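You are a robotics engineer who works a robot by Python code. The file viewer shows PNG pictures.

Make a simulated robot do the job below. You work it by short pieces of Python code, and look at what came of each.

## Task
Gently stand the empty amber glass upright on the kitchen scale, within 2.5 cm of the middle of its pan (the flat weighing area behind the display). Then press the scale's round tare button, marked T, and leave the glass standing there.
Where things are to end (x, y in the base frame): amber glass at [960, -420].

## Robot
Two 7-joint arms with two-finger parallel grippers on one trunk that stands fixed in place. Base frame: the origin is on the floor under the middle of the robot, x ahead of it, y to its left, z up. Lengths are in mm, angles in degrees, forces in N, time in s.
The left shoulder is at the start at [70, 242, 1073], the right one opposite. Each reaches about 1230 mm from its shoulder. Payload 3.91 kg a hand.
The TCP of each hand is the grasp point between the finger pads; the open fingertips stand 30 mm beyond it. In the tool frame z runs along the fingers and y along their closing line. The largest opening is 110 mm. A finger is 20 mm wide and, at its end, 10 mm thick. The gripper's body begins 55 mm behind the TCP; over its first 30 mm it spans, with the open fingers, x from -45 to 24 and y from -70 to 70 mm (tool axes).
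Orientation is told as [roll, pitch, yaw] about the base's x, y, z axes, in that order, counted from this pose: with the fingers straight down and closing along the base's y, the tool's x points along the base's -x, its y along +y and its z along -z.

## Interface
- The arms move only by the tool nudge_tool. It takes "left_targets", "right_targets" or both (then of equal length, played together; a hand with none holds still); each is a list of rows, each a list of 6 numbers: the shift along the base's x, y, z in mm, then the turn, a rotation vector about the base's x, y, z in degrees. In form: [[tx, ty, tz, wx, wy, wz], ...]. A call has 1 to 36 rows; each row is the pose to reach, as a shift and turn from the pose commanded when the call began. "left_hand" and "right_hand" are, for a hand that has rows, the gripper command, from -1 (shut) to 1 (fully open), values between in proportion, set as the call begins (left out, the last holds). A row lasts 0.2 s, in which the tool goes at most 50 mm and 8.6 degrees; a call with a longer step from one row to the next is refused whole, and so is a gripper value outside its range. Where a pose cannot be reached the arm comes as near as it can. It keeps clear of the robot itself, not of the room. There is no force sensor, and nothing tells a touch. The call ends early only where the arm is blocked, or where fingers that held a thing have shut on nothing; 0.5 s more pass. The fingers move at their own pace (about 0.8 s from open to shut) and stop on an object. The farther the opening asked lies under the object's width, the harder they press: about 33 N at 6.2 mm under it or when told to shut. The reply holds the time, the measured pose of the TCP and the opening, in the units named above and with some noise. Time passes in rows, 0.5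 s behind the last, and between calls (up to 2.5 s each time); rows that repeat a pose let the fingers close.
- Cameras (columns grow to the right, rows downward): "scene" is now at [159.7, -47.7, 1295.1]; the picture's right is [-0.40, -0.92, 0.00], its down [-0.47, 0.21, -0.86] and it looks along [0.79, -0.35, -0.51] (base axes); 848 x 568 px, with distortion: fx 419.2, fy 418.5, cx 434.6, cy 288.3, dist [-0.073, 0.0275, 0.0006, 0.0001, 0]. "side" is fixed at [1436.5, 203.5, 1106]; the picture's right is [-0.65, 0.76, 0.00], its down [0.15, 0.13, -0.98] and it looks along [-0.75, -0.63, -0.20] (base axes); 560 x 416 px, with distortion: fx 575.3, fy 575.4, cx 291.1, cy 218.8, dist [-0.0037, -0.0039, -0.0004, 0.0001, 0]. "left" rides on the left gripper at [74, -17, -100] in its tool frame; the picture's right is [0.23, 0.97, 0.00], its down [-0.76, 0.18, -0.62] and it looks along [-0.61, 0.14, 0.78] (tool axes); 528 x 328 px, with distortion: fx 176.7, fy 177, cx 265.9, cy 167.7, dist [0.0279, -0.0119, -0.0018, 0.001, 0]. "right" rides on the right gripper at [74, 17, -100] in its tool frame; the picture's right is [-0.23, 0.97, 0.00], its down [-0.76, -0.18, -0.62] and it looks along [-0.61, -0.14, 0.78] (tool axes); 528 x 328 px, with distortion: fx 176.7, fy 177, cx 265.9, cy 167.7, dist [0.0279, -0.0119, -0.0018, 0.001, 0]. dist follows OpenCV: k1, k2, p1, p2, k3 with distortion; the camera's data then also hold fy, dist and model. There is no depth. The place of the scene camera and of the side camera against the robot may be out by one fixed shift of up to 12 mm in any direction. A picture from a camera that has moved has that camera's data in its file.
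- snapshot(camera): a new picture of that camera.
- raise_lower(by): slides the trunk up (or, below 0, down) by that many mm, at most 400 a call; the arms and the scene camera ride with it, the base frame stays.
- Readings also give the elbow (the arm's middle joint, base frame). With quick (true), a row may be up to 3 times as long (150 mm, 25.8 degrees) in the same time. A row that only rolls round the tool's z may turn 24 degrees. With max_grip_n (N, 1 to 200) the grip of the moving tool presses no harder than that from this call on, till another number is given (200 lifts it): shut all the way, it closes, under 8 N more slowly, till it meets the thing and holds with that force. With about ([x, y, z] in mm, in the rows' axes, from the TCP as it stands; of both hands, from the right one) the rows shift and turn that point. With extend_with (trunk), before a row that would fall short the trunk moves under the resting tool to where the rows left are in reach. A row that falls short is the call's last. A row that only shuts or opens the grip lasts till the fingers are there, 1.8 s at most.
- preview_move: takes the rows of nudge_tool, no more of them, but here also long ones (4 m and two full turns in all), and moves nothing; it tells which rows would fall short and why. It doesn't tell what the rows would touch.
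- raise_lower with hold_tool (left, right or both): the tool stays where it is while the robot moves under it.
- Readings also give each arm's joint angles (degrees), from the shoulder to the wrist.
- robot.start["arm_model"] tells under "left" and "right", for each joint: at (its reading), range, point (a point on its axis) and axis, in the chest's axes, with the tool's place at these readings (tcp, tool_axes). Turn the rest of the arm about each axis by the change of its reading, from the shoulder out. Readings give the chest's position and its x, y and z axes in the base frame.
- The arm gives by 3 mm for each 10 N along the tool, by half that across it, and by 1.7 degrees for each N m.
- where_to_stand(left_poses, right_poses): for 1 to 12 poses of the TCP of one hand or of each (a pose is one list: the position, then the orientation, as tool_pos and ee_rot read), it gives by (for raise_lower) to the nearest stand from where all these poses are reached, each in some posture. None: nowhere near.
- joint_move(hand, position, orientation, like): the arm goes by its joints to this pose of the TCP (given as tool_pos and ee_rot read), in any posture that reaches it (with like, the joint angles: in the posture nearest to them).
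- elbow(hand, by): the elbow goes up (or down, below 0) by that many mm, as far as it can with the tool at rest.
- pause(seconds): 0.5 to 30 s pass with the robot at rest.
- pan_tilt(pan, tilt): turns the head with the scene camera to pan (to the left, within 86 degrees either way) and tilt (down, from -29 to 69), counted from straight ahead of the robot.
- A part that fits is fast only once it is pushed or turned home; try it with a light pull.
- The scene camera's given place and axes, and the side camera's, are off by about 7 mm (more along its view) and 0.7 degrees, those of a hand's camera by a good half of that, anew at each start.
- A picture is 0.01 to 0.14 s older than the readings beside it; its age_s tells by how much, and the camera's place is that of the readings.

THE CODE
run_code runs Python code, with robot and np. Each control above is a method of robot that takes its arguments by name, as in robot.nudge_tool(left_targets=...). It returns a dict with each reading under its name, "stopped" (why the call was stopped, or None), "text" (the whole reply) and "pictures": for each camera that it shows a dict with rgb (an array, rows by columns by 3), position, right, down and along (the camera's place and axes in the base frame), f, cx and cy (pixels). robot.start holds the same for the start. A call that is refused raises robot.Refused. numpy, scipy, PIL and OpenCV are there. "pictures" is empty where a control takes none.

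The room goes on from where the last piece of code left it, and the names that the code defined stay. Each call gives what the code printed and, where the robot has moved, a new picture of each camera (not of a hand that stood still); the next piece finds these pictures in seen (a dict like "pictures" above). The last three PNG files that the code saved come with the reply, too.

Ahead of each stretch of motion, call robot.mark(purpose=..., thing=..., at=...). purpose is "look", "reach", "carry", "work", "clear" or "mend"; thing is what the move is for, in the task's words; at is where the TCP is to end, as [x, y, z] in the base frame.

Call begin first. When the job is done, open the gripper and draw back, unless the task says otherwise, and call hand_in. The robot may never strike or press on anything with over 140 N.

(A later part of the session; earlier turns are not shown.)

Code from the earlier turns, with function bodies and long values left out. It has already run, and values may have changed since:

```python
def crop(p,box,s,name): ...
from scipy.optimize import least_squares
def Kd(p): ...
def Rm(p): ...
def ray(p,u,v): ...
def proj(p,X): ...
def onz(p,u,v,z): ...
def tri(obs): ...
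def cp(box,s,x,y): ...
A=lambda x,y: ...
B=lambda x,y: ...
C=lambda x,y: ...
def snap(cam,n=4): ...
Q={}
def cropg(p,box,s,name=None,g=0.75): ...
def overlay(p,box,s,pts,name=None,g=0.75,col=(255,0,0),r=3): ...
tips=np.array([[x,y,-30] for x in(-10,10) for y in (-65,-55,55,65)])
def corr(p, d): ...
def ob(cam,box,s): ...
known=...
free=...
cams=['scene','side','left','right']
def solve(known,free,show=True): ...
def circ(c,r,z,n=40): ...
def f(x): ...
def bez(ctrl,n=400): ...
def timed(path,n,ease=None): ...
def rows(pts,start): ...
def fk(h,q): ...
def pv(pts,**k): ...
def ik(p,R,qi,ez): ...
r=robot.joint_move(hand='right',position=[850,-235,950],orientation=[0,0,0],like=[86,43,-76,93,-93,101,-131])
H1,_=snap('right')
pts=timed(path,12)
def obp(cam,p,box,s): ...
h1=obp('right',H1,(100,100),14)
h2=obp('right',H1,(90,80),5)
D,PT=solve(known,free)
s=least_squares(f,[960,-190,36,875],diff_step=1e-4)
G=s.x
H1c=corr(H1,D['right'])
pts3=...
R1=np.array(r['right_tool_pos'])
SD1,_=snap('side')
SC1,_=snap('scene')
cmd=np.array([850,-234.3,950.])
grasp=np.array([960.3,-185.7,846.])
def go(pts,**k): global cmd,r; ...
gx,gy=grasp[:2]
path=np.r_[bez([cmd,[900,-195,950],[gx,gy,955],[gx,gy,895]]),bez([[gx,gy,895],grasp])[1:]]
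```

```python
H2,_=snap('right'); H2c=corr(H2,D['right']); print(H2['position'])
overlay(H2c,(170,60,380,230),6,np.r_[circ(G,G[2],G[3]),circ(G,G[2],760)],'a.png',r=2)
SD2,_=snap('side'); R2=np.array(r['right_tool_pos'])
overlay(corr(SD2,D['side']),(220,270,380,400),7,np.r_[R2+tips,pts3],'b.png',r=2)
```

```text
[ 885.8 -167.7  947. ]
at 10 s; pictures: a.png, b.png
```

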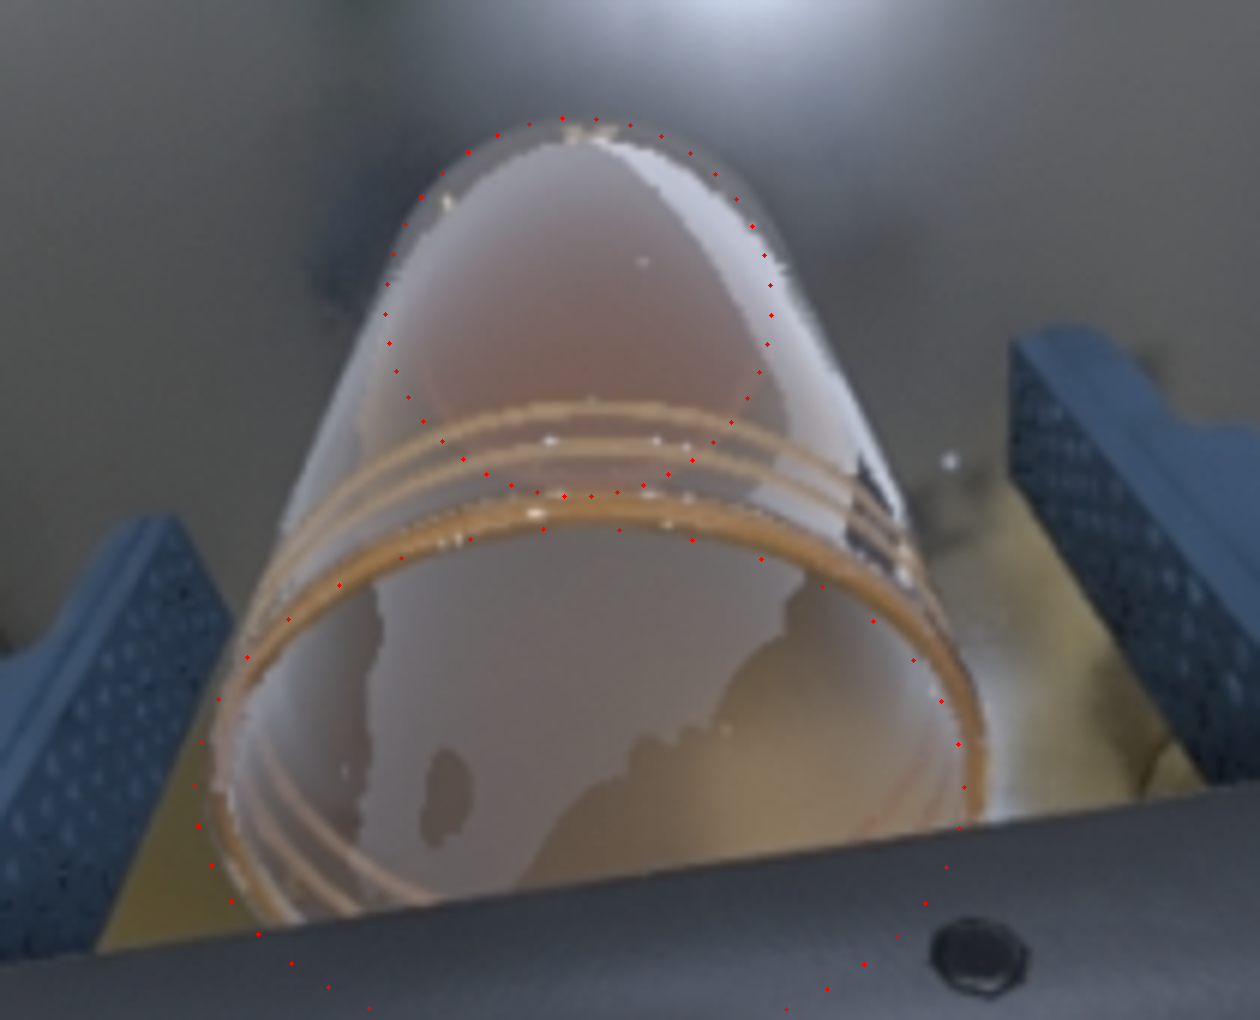

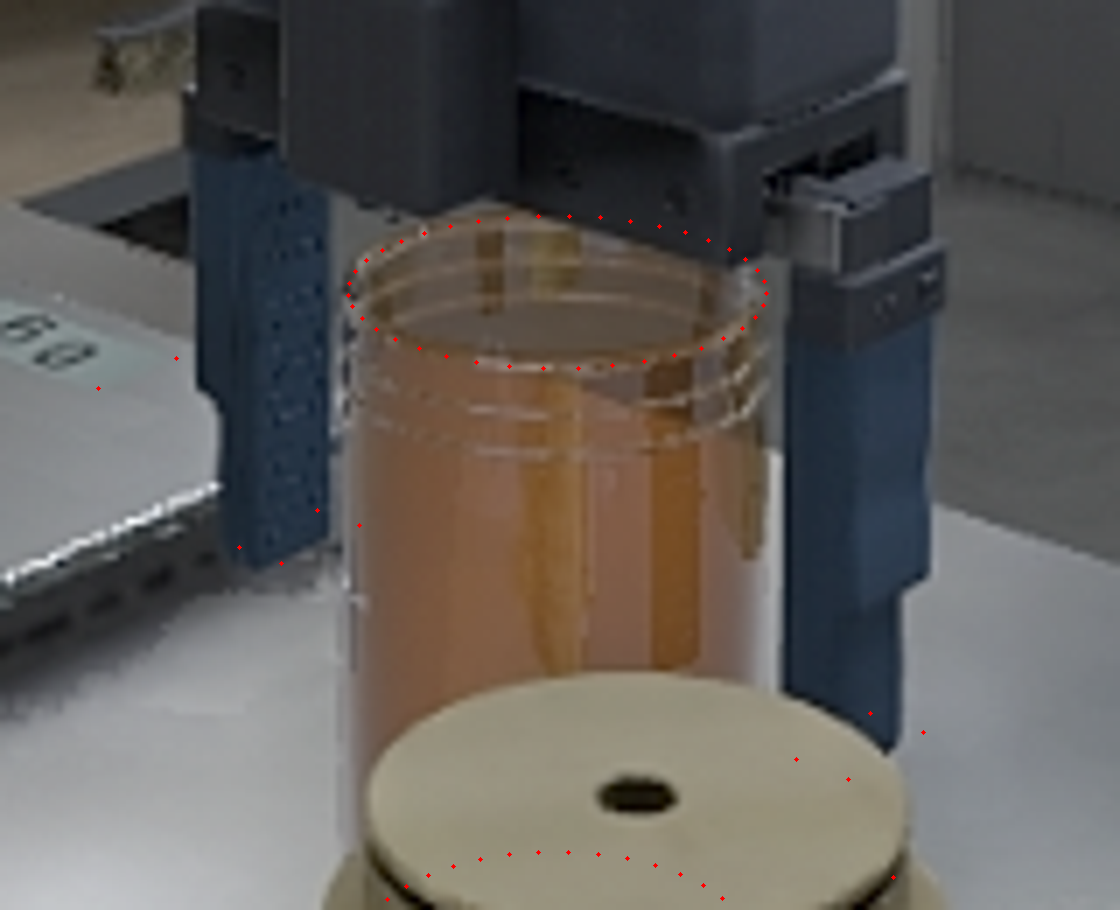

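```python
_=go([cmd.copy()],right_hand=-1,max_grip_n=15)
H3,_=snap('right'); overlay(corr(H3,D['right']),(170,60,380,230),6,np.r_[circ(G,G[2],G[3]),circ(G,G[2],760)],'a.png',r=2)
```

```text
{'t': 12.9, 'stopped': None, 'right_tool_pos': [959.1, -186.6, 846.8], 'right_ee_rot': [0.2, 0.0, -0.2], 'right_finger_gap': 69.3, 'right_joint angles': [82.0, 30.8, -78.7, 73.3, -99.1, 94.2, -138.3], 'left_tool_pos': [899.0, -12.1, 1039.2]}
at 13 s; pictures: scene, right, side, a.png
```

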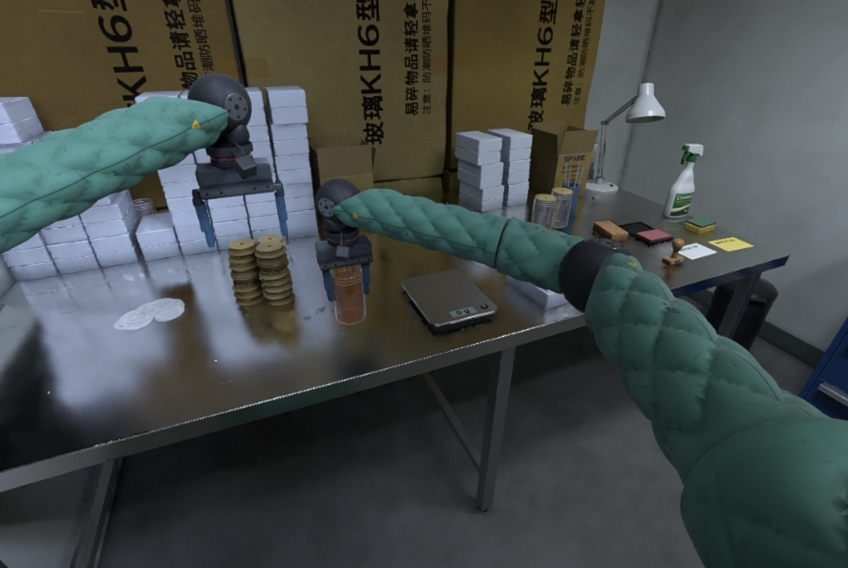

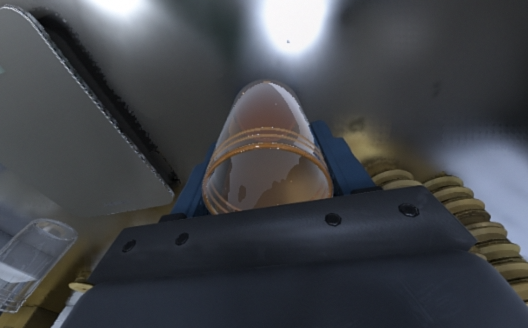

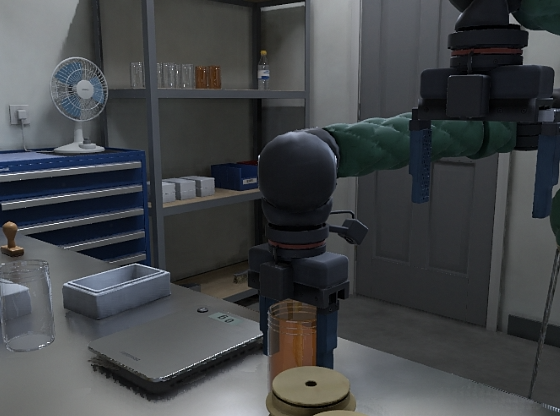

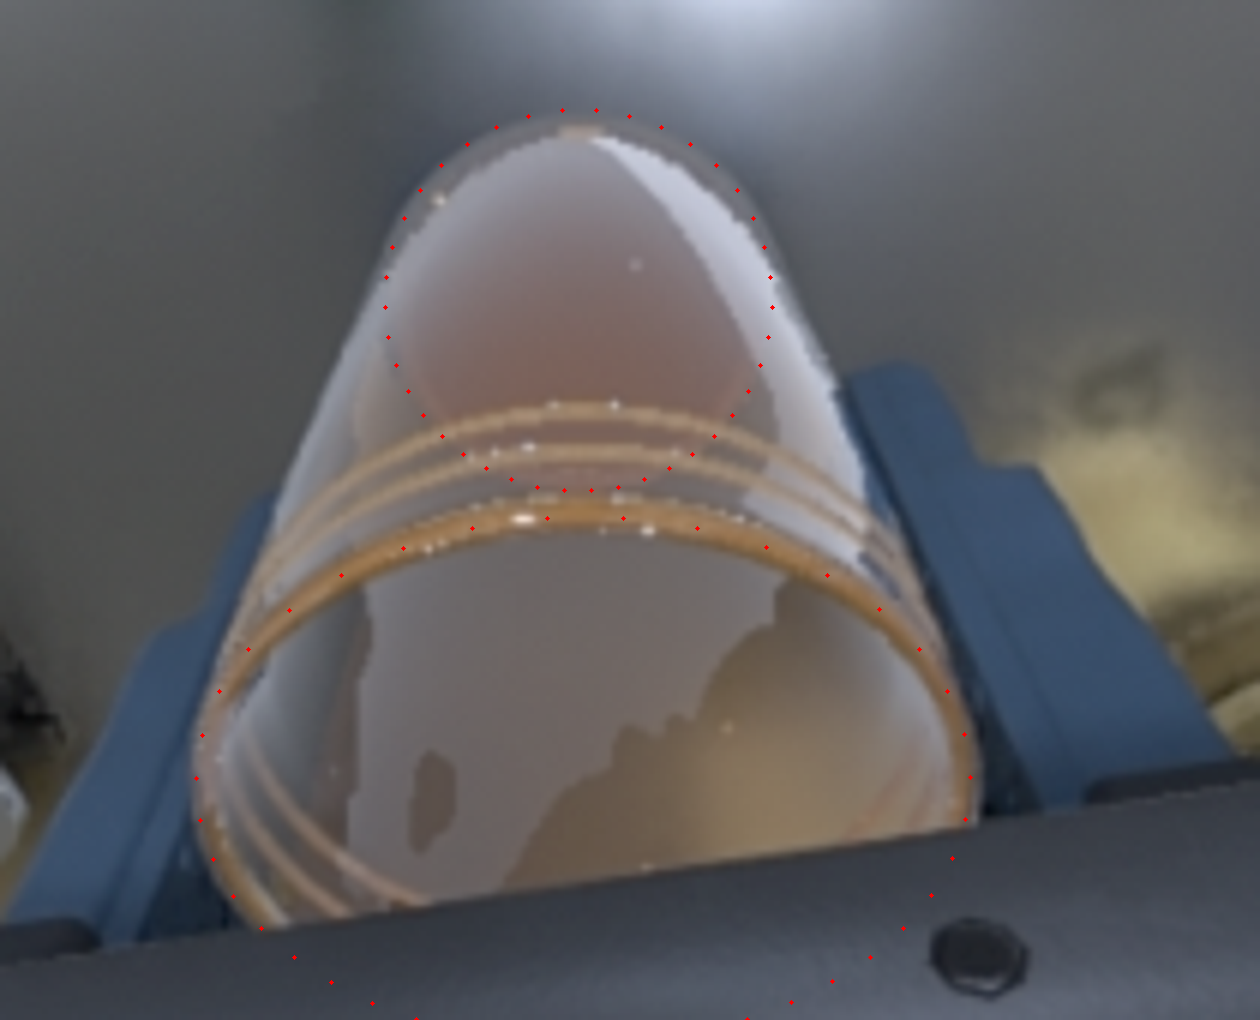

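```python
place=np.array([960,-419.5,863.7])
robot.mark(purpose='carry',thing='amber glass',at=place.tolist())
path=bez([cmd,cmd+[0,0,75],[960,-230,915],[960,-400,910],place+[0,0,55],place+[0,0,8]])
pts=timed(path,14,lambda t:0.93*(3*t**2-2*t**3)+0.07*t**2)
pts=np.r_[pts,[place+[0,0,z] for z in (5,3,1.7,0.7,0)]]
print(pts.round(0))
_=go(pts)
SC,_=snap('scene');SD,_=snap('side');H4,_=snap('right')
cropg(SC,(390,220,520,340),8,'a.png'); cropg(SD,(80,230,290,400),6,'b.png'); cropg(H4,(130,0,400,230),5,'c.png')
```

```text
[[ 960. -186.  850.]
 [ 960. -187.  861.]
 [ 960. -192.  878.]
 [ 960. -207.  894.]
 [ 960. -231.  904.]
 [ 960. -260.  909.]
 [ 960. -290.  911.]
 [ 960. -320.  911.]
 [ 960. -350.  911.]
 [ 960. -377.  908.]
 [ 960. -400.  903.]
 [ 960. -416.  892.]
 [ 960. -419.  878.]
 [ 960. -420.  872.]
 [ 960. -420.  869.]
 [ 960. -420.  867.]
 [ 960. -420.  865.]
 [ 960. -420.  864.]
 [ 960. -420.  864.]]
{'t': 17.0, 'stopped': None, 'right_tool_pos': [959.7, -421.1, 865.1], 'right_ee_rot': [0.2, 0.0, -0.2], 'right_finger_gap': 69.3, 'right_joint angles': [82.7, 44.3, -77.5, 70.1, -97.8, 94.4, -154.9], 'left_tool_pos': [898.9, -12.2, 1039.2]}
at 17 s; pictures: scene, right, side, a.png, b.png, c.png
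```

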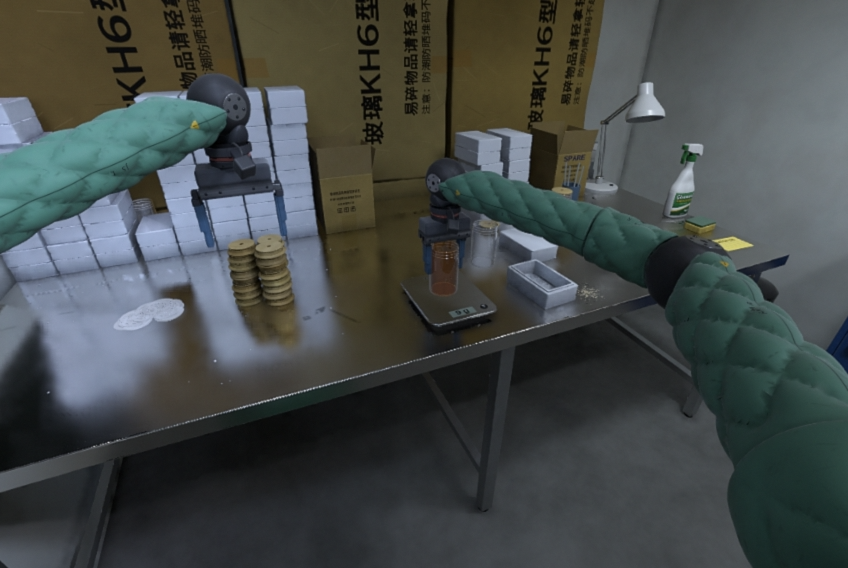

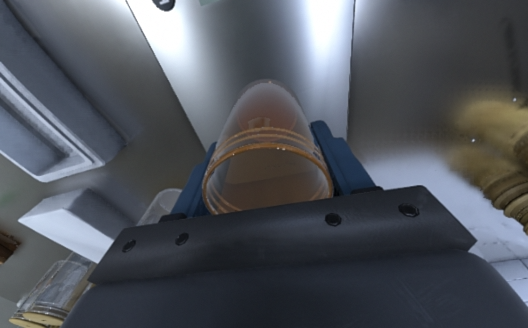

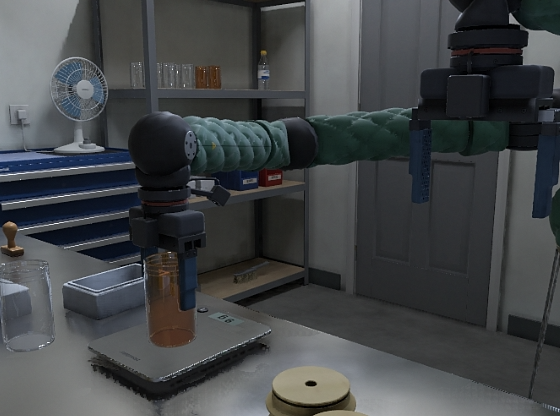

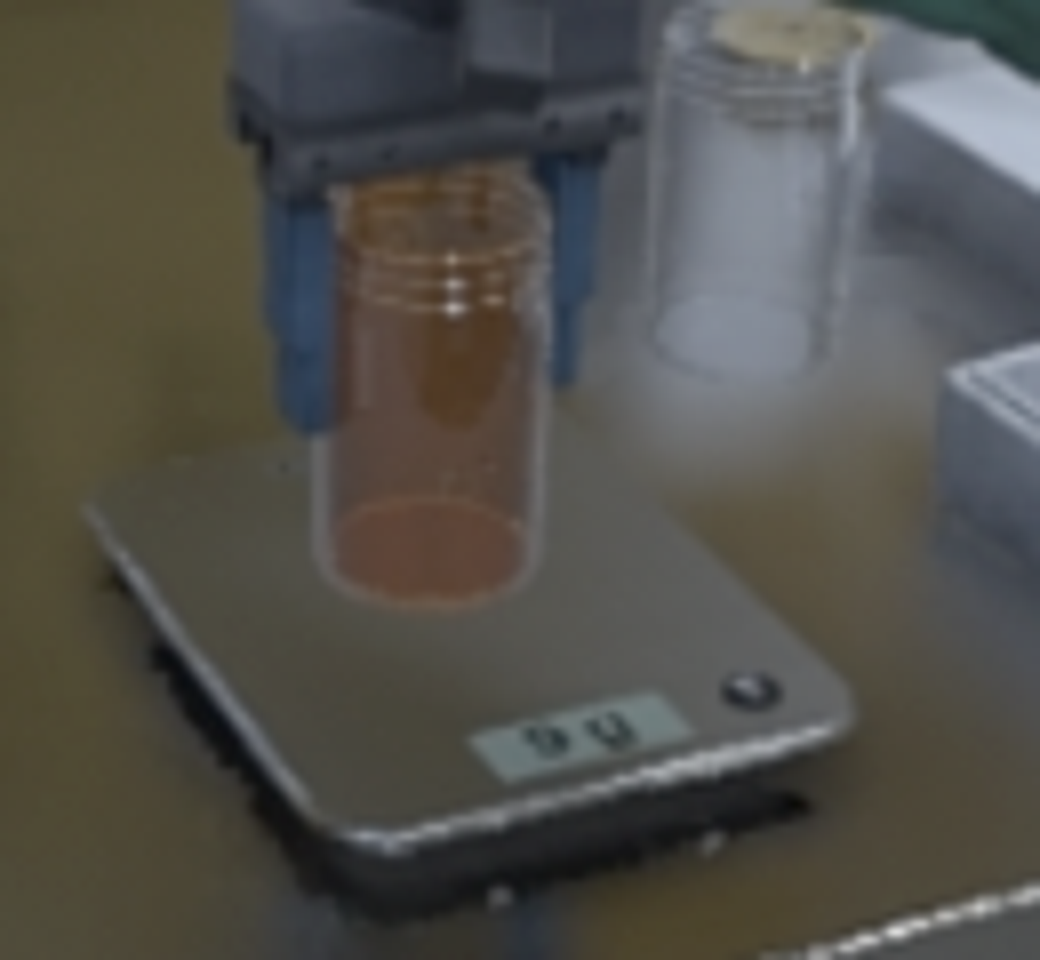

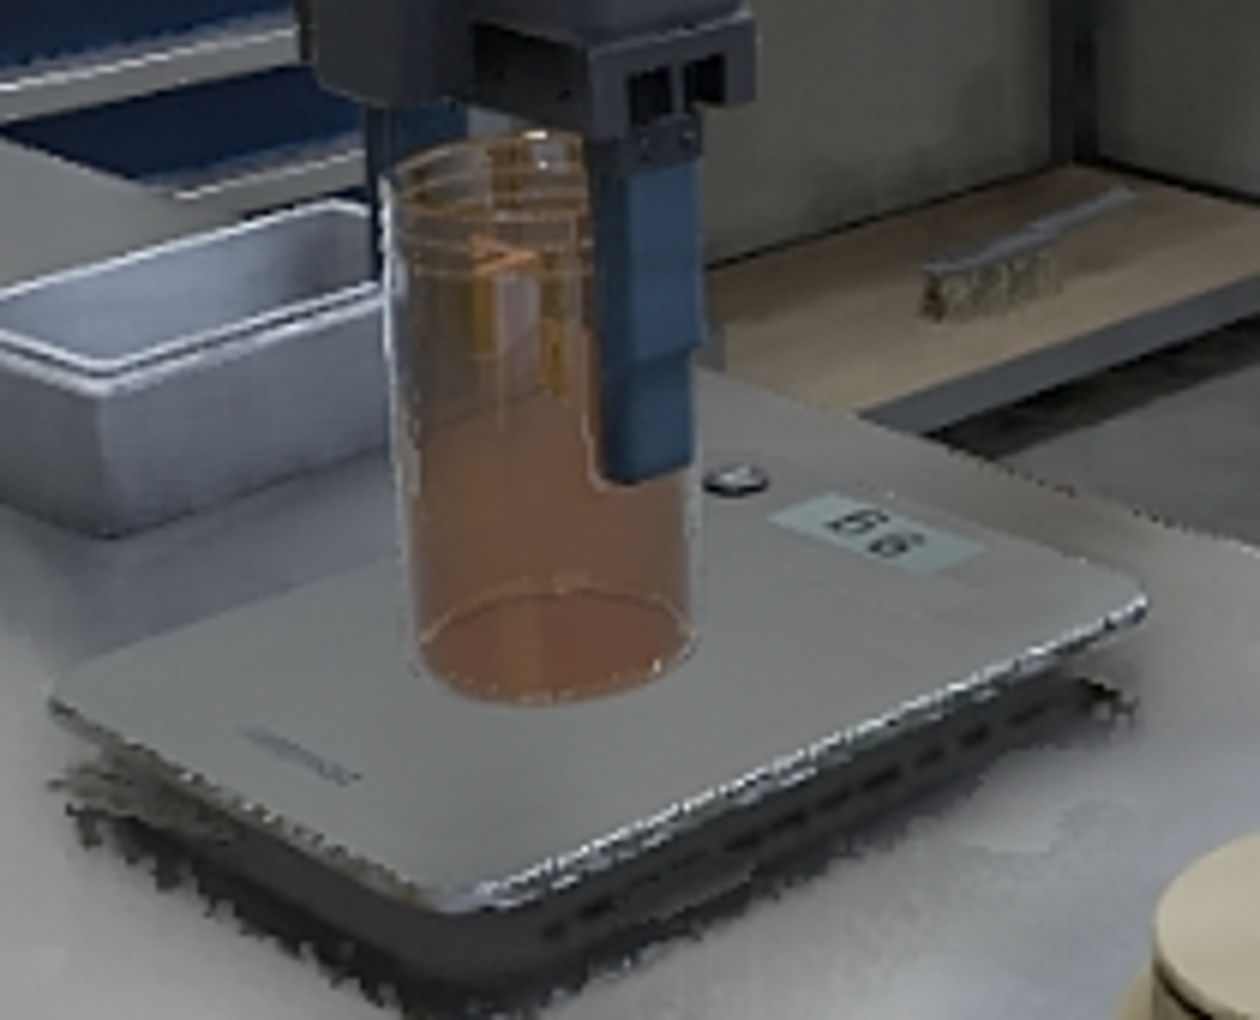

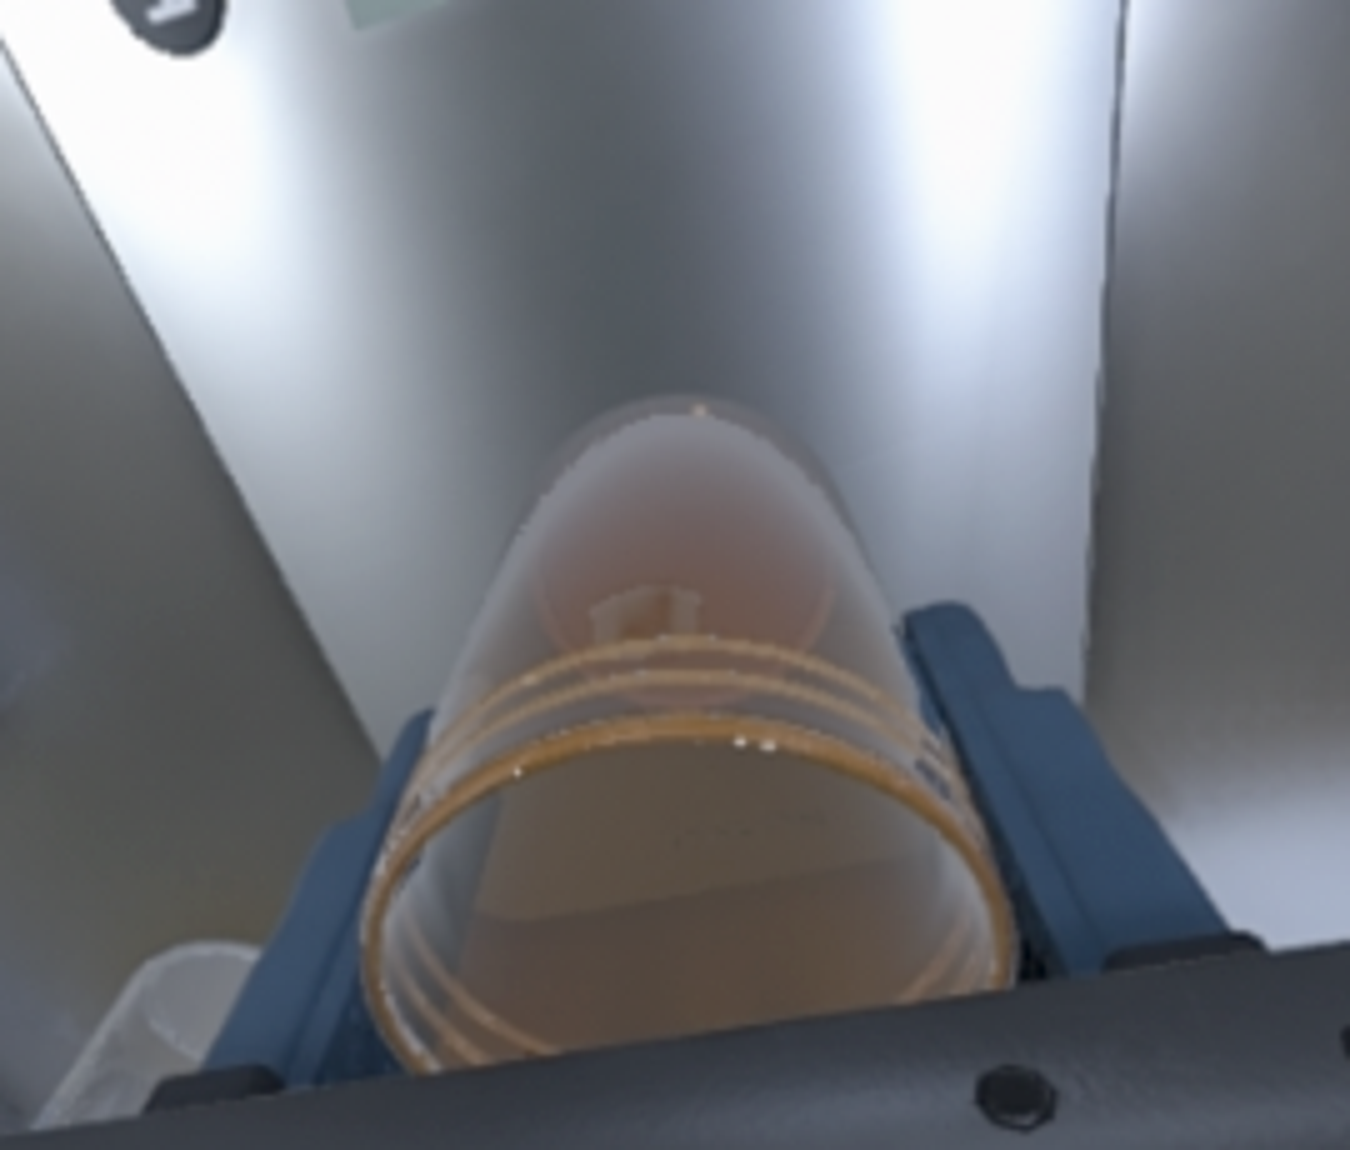

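```python
back=np.array([895,-422,882.])
robot.mark(purpose='clear',thing='amber glass',at=back.tolist())
p0=cmd+[0,0,-0.6]
pts=np.r_[[p0]*4,timed(bez([p0,p0+[-25,0,18],back]),6)]
_=go(pts,right_hand=1)
btn=np.array([857,-475.5,779.5])
robot.mark(purpose='reach',thing='tare button',at=(btn+[0,0,42]).tolist())
above=btn+[0.3,1,41]
_=go(timed(bez([cmd,[865,-440,885],above+[0,0,60],above]),10),right_hand=-1)
SC5,_=snap('scene');SD5,_=snap('side');H5,_=snap('right')
cropg(SC5,(390,220,520,340),8,'a.png'); cropg(SD5,(150,260,270,350),10,'b.png'); cropg(H5,(190,70,370,220),7,'c.png')
```

```text
{'t': 19.8, 'stopped': None, 'right_tool_pos': [894.9, -422.7, 882.9], 'right_ee_rot': [0.2, 0.0, -0.2], 'right_finger_gap': 109.8, 'right_joint angles': [82.1, 51.0, -76.4, 82.4, -96.3, 96.0, -149.3], 'left_tool_pos': [898.9, -12.4, 1039.2]}
{'t': 22.3, 'stopped': None, 'right_tool_pos': [857.2, -475.1, 820.2], 'right_ee_rot': [0.1, 0.0, 0.2], 'right_finger_gap': 65.4, 'right_joint angles': [77.3, 57.0, -76.9, 86.2, -97.4, 91.5, -151.9], 'left_tool_pos': [899.0, -12.2, 1039.1]}
at 25 s; pictures: scene, right, side, a.png, b.png, c.png
```

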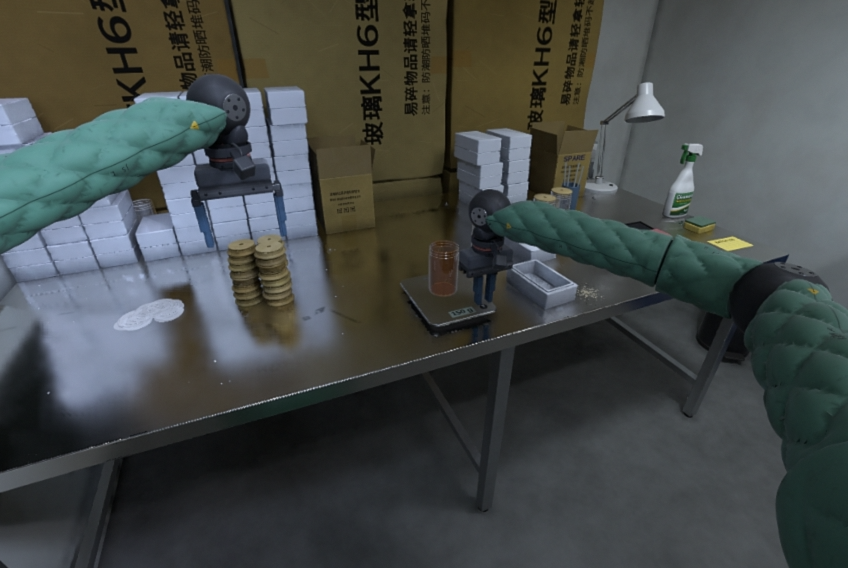

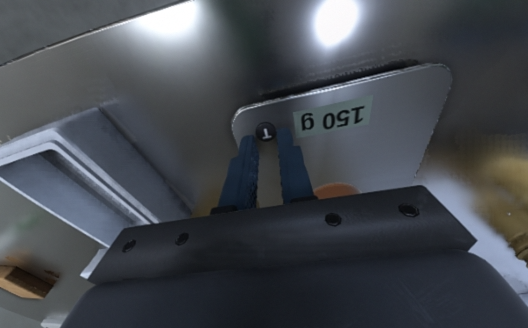

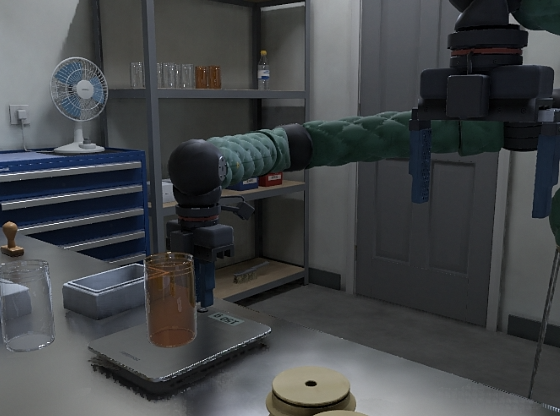

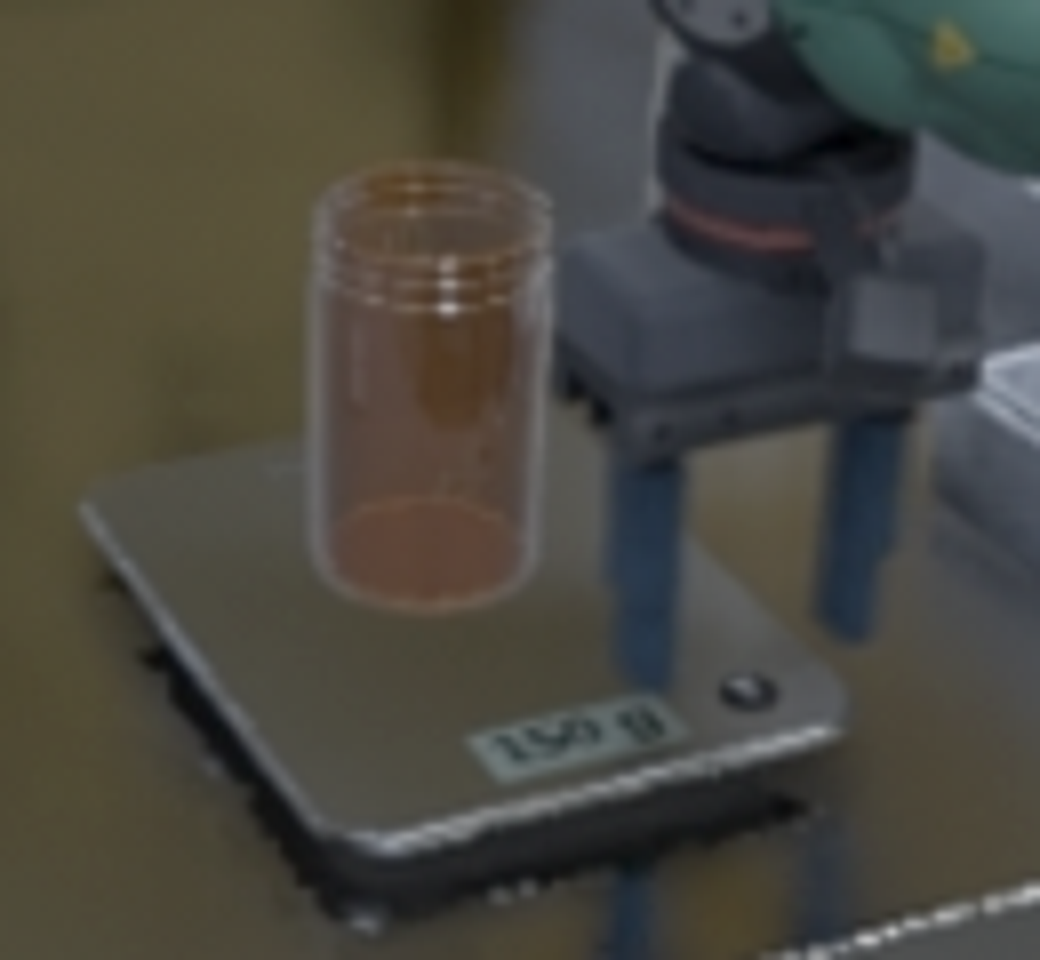

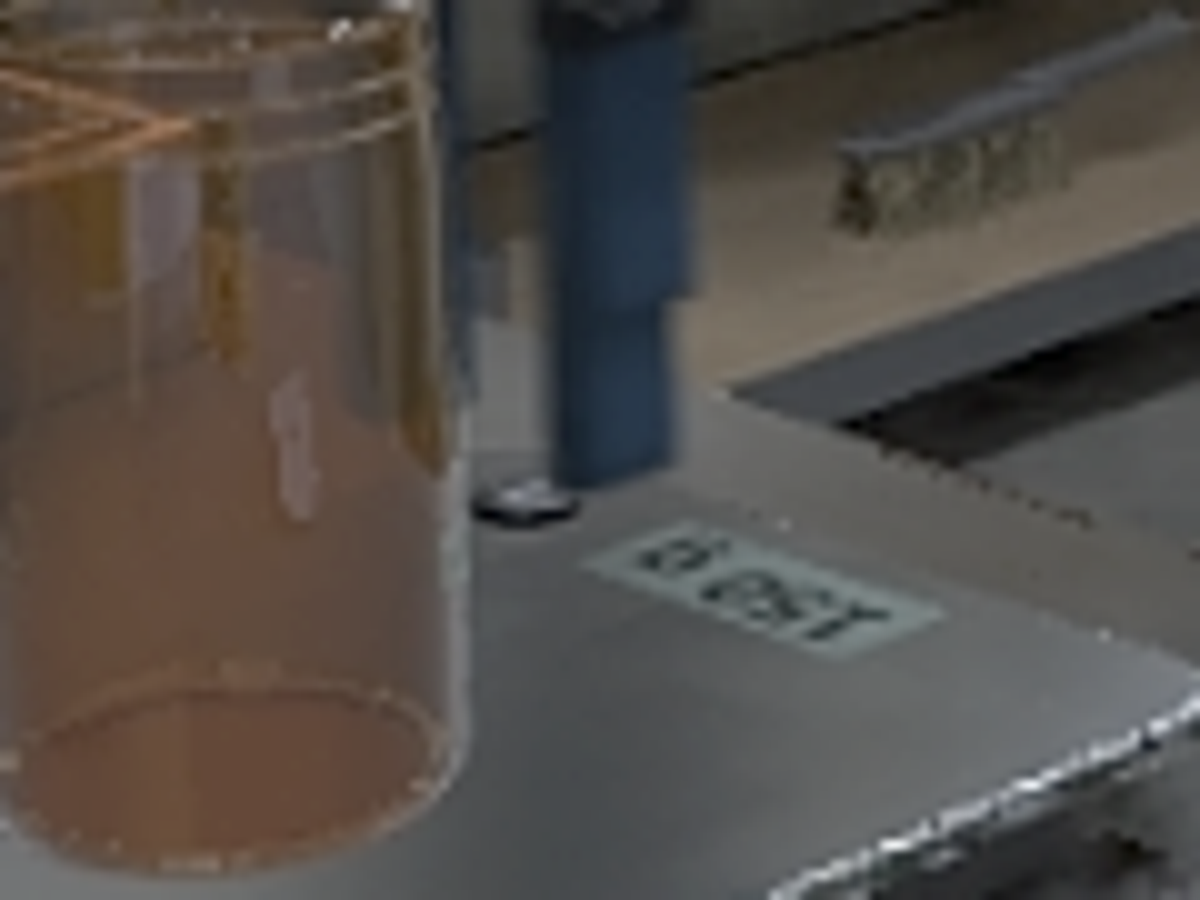

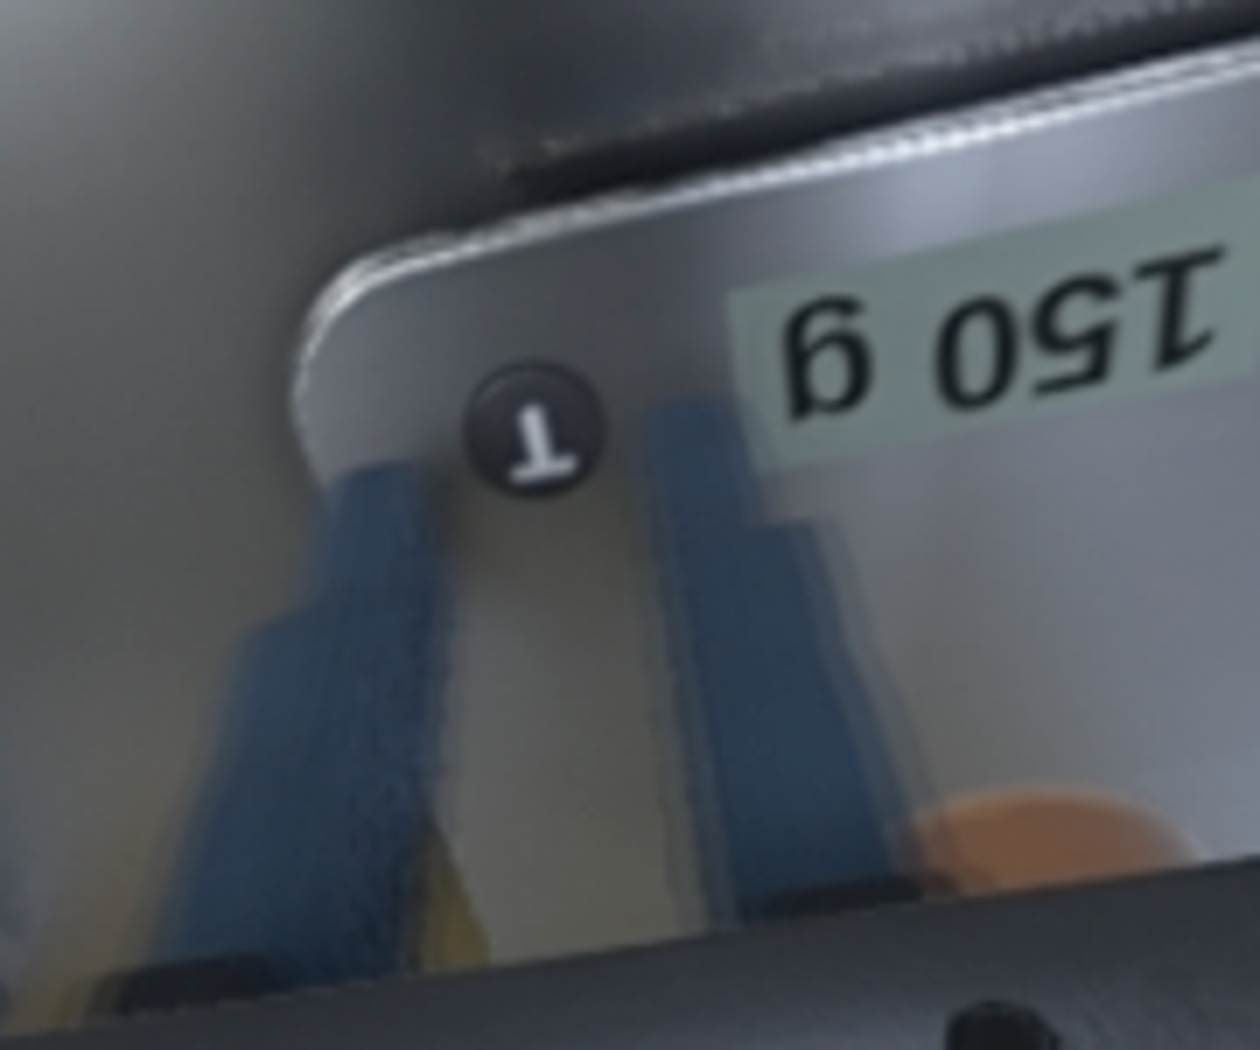

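```python
h5=obp('right',H5,(190,70),7)
free['button'].append(h5(536,431)); free['dNR'].append(h5(725,291)); free['dFR'].append(h5(756,475))
h4=obp('right',H4,(130,0),5); free['dFR'].append(h4(357,31))
D,PT=solve(known,free,False)
print({k:PT[k].round(1) for k in ['button','dNL','dFL','dFR','dNR','logo','speck']}, D['right'].round(2))
H5c=corr(H5,D['right'])
for z in (778,780,782): print(z,onz(H5c,*h5(537,437)[2:4],z).round(1))
print(onz(H5c,*h5(464,431)[2:4],779),onz(H5c,*h5(607,428)[2:4],779))
cropg(seen['side'],(170,280,250,335),14,'b.png'); cropg(seen['right'],(220,100,320,170),12,'c.png')
```

```text
{'button': array([ 856.4, -475.3,  777.9]), 'dNL': array([ 844.9, -390.3,  777.1]), 'dFL': array([ 868.6, -390.1,  777.5]), 'dFR': array([ 869. , -449.4,  776.9]), 'dNR': array([ 844.7, -450.5,  776.3]), 'logo': array([1032.7, -418.7,  777.6]), 'speck': array([ 905.3, -155.5,  761.1])} [-1.13 -0.36  5.84  0.3  -0.18  0.04]
778 [ 857.  -475.5  778. ]
780 [ 856.  -475.3  780. ]
782 [ 855.  -475.1  782. ]
[ 853.71757631 -483.88793363  779.        ] [ 857.23270294 -466.8254678   779.        ]
at 25 s; pictures: b.png, c.png
```

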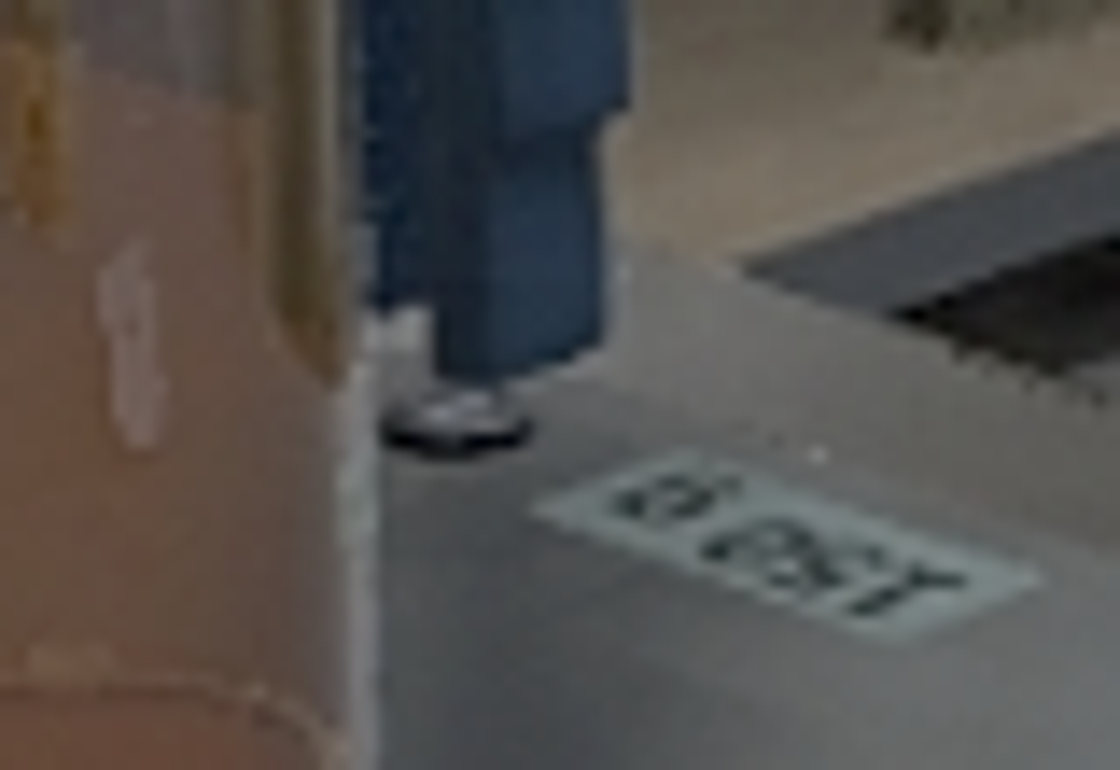

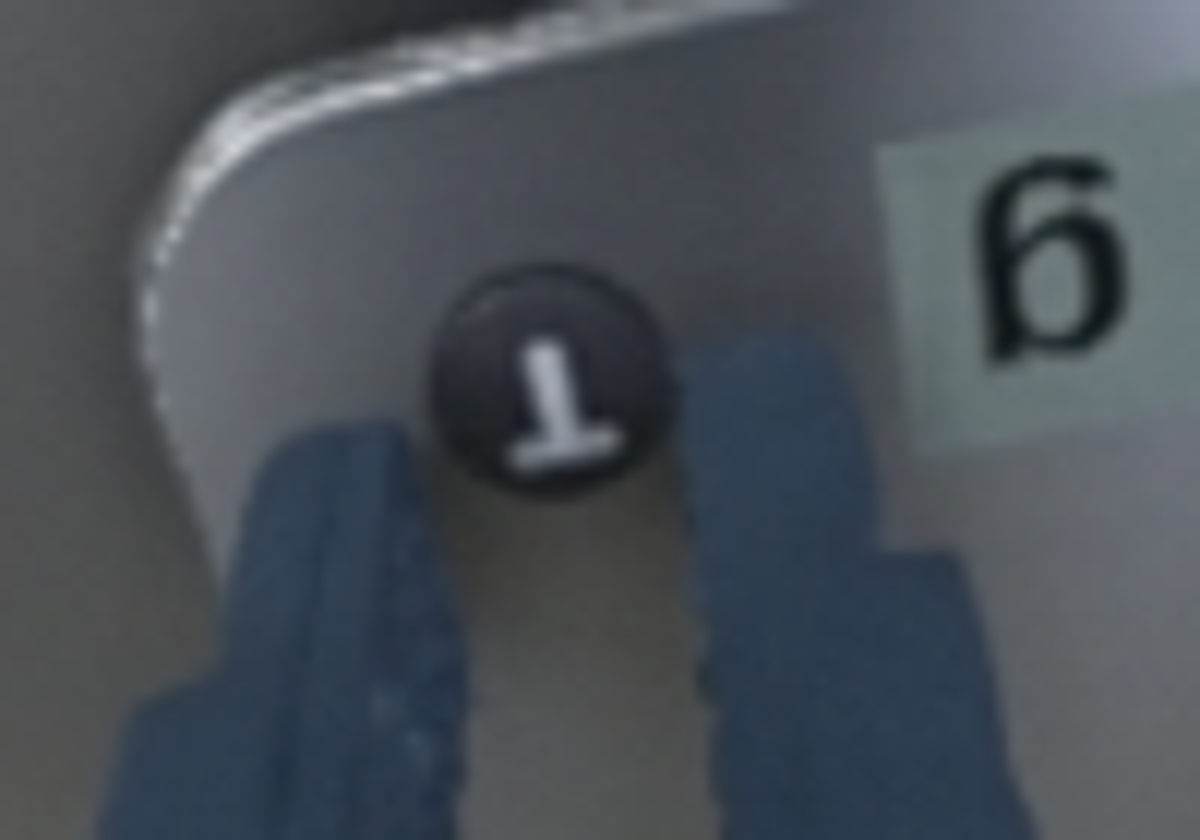

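```python
press=np.array([856.5,-474.7,806.2])
robot.mark(purpose='work',thing='tare button',at=press.tolist())
zs=[819.5,818,816,814,812,810.3,808.7,807.2,806.2]
_=go([[press[0],press[1],z] for z in zs],right_hand=-1,max_grip_n=200)
print(r['pictures'].keys())
H6,_=snap('right',1); SD6,_=snap('side',1)
cropg(SD6,(170,280,250,335),14,'b.png'); cropg(H6,(210,80,400,180),7,'c.png')
```

```text
{'t': 27.2, 'stopped': None, 'right_tool_pos': [856.2, -474.4, 809.1], 'right_ee_rot': [0.1, 0.1, 0.3], 'right_finger_gap': 0.1, 'right_joint angles': [76.5, 56.8, -77.0, 85.9, -97.7, 90.7, -152.1], 'left_tool_pos': [898.7, -12.1, 1039.4]}
dict_keys([])
at 27 s; pictures: scene, right, side, b.png, c.png
```

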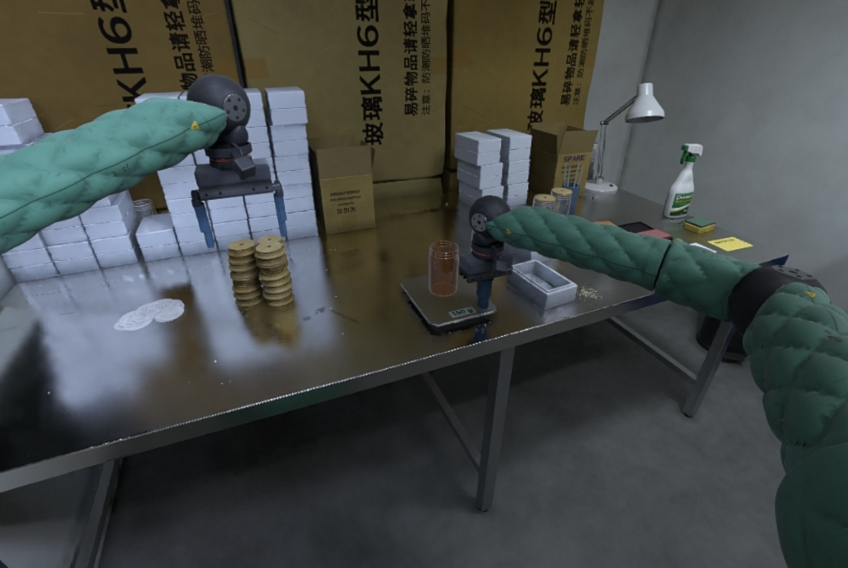

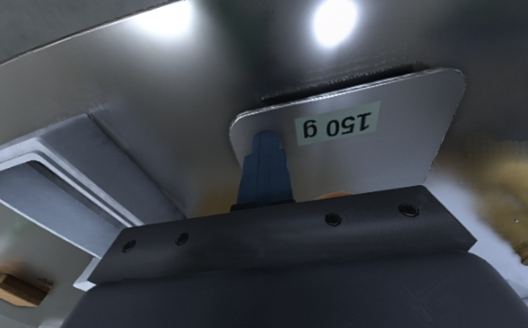

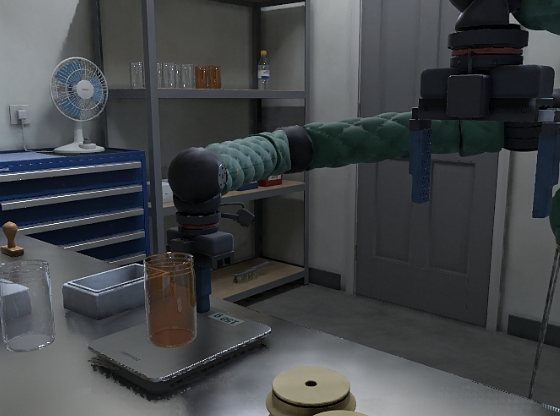

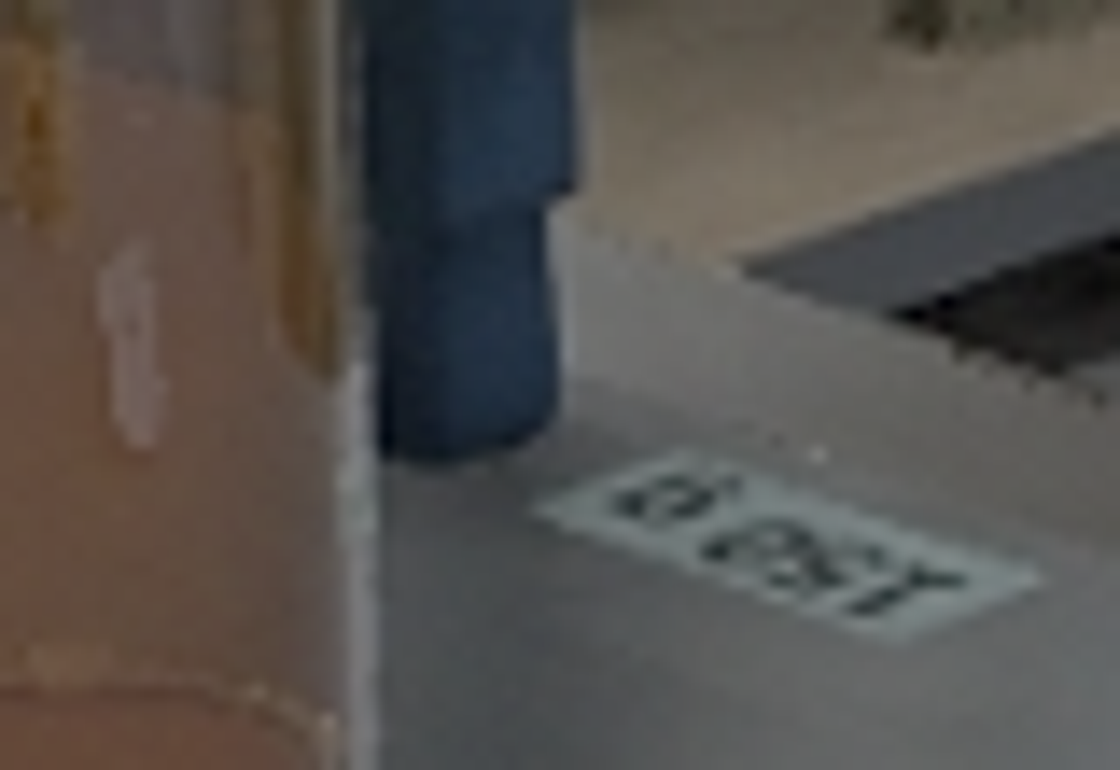

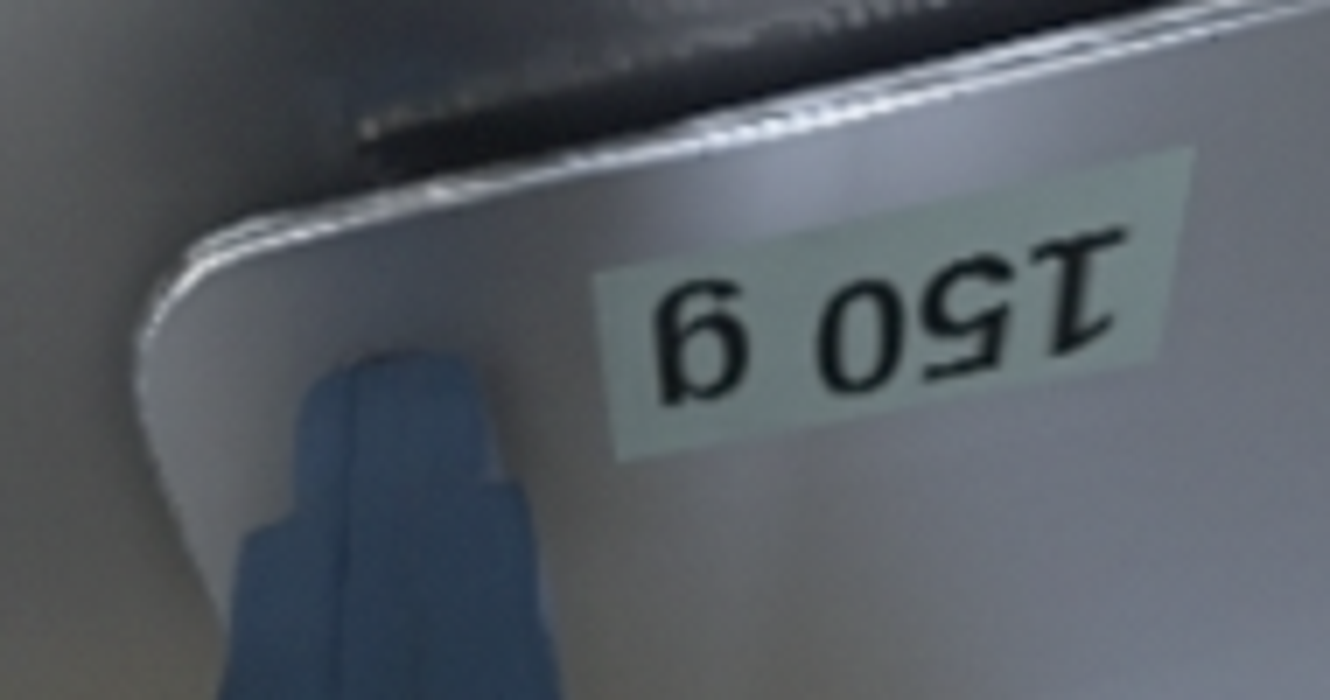

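```python
up=press+[0,0,30]
robot.mark(purpose='clear',thing='tare button',at=up.tolist())
_=go([press+[0,0,z] for z in (4,12,22,30)])
H7,_=snap('right',1); cropg(H7,(210,80,400,180),7,'c.png')
```

```text
{'t': 28.4, 'stopped': None, 'right_tool_pos': [856.6, -474.3, 836.9], 'right_ee_rot': [0.1, 0.1, 0.2], 'right_finger_gap': 0.1, 'right_joint angles': [78.0, 57.0, -76.2, 86.3, -97.1, 92.8, -151.9], 'left_tool_pos': [899.0, -12.2, 1039.2]}
at 28 s; pictures: scene, right, side, c.png
```

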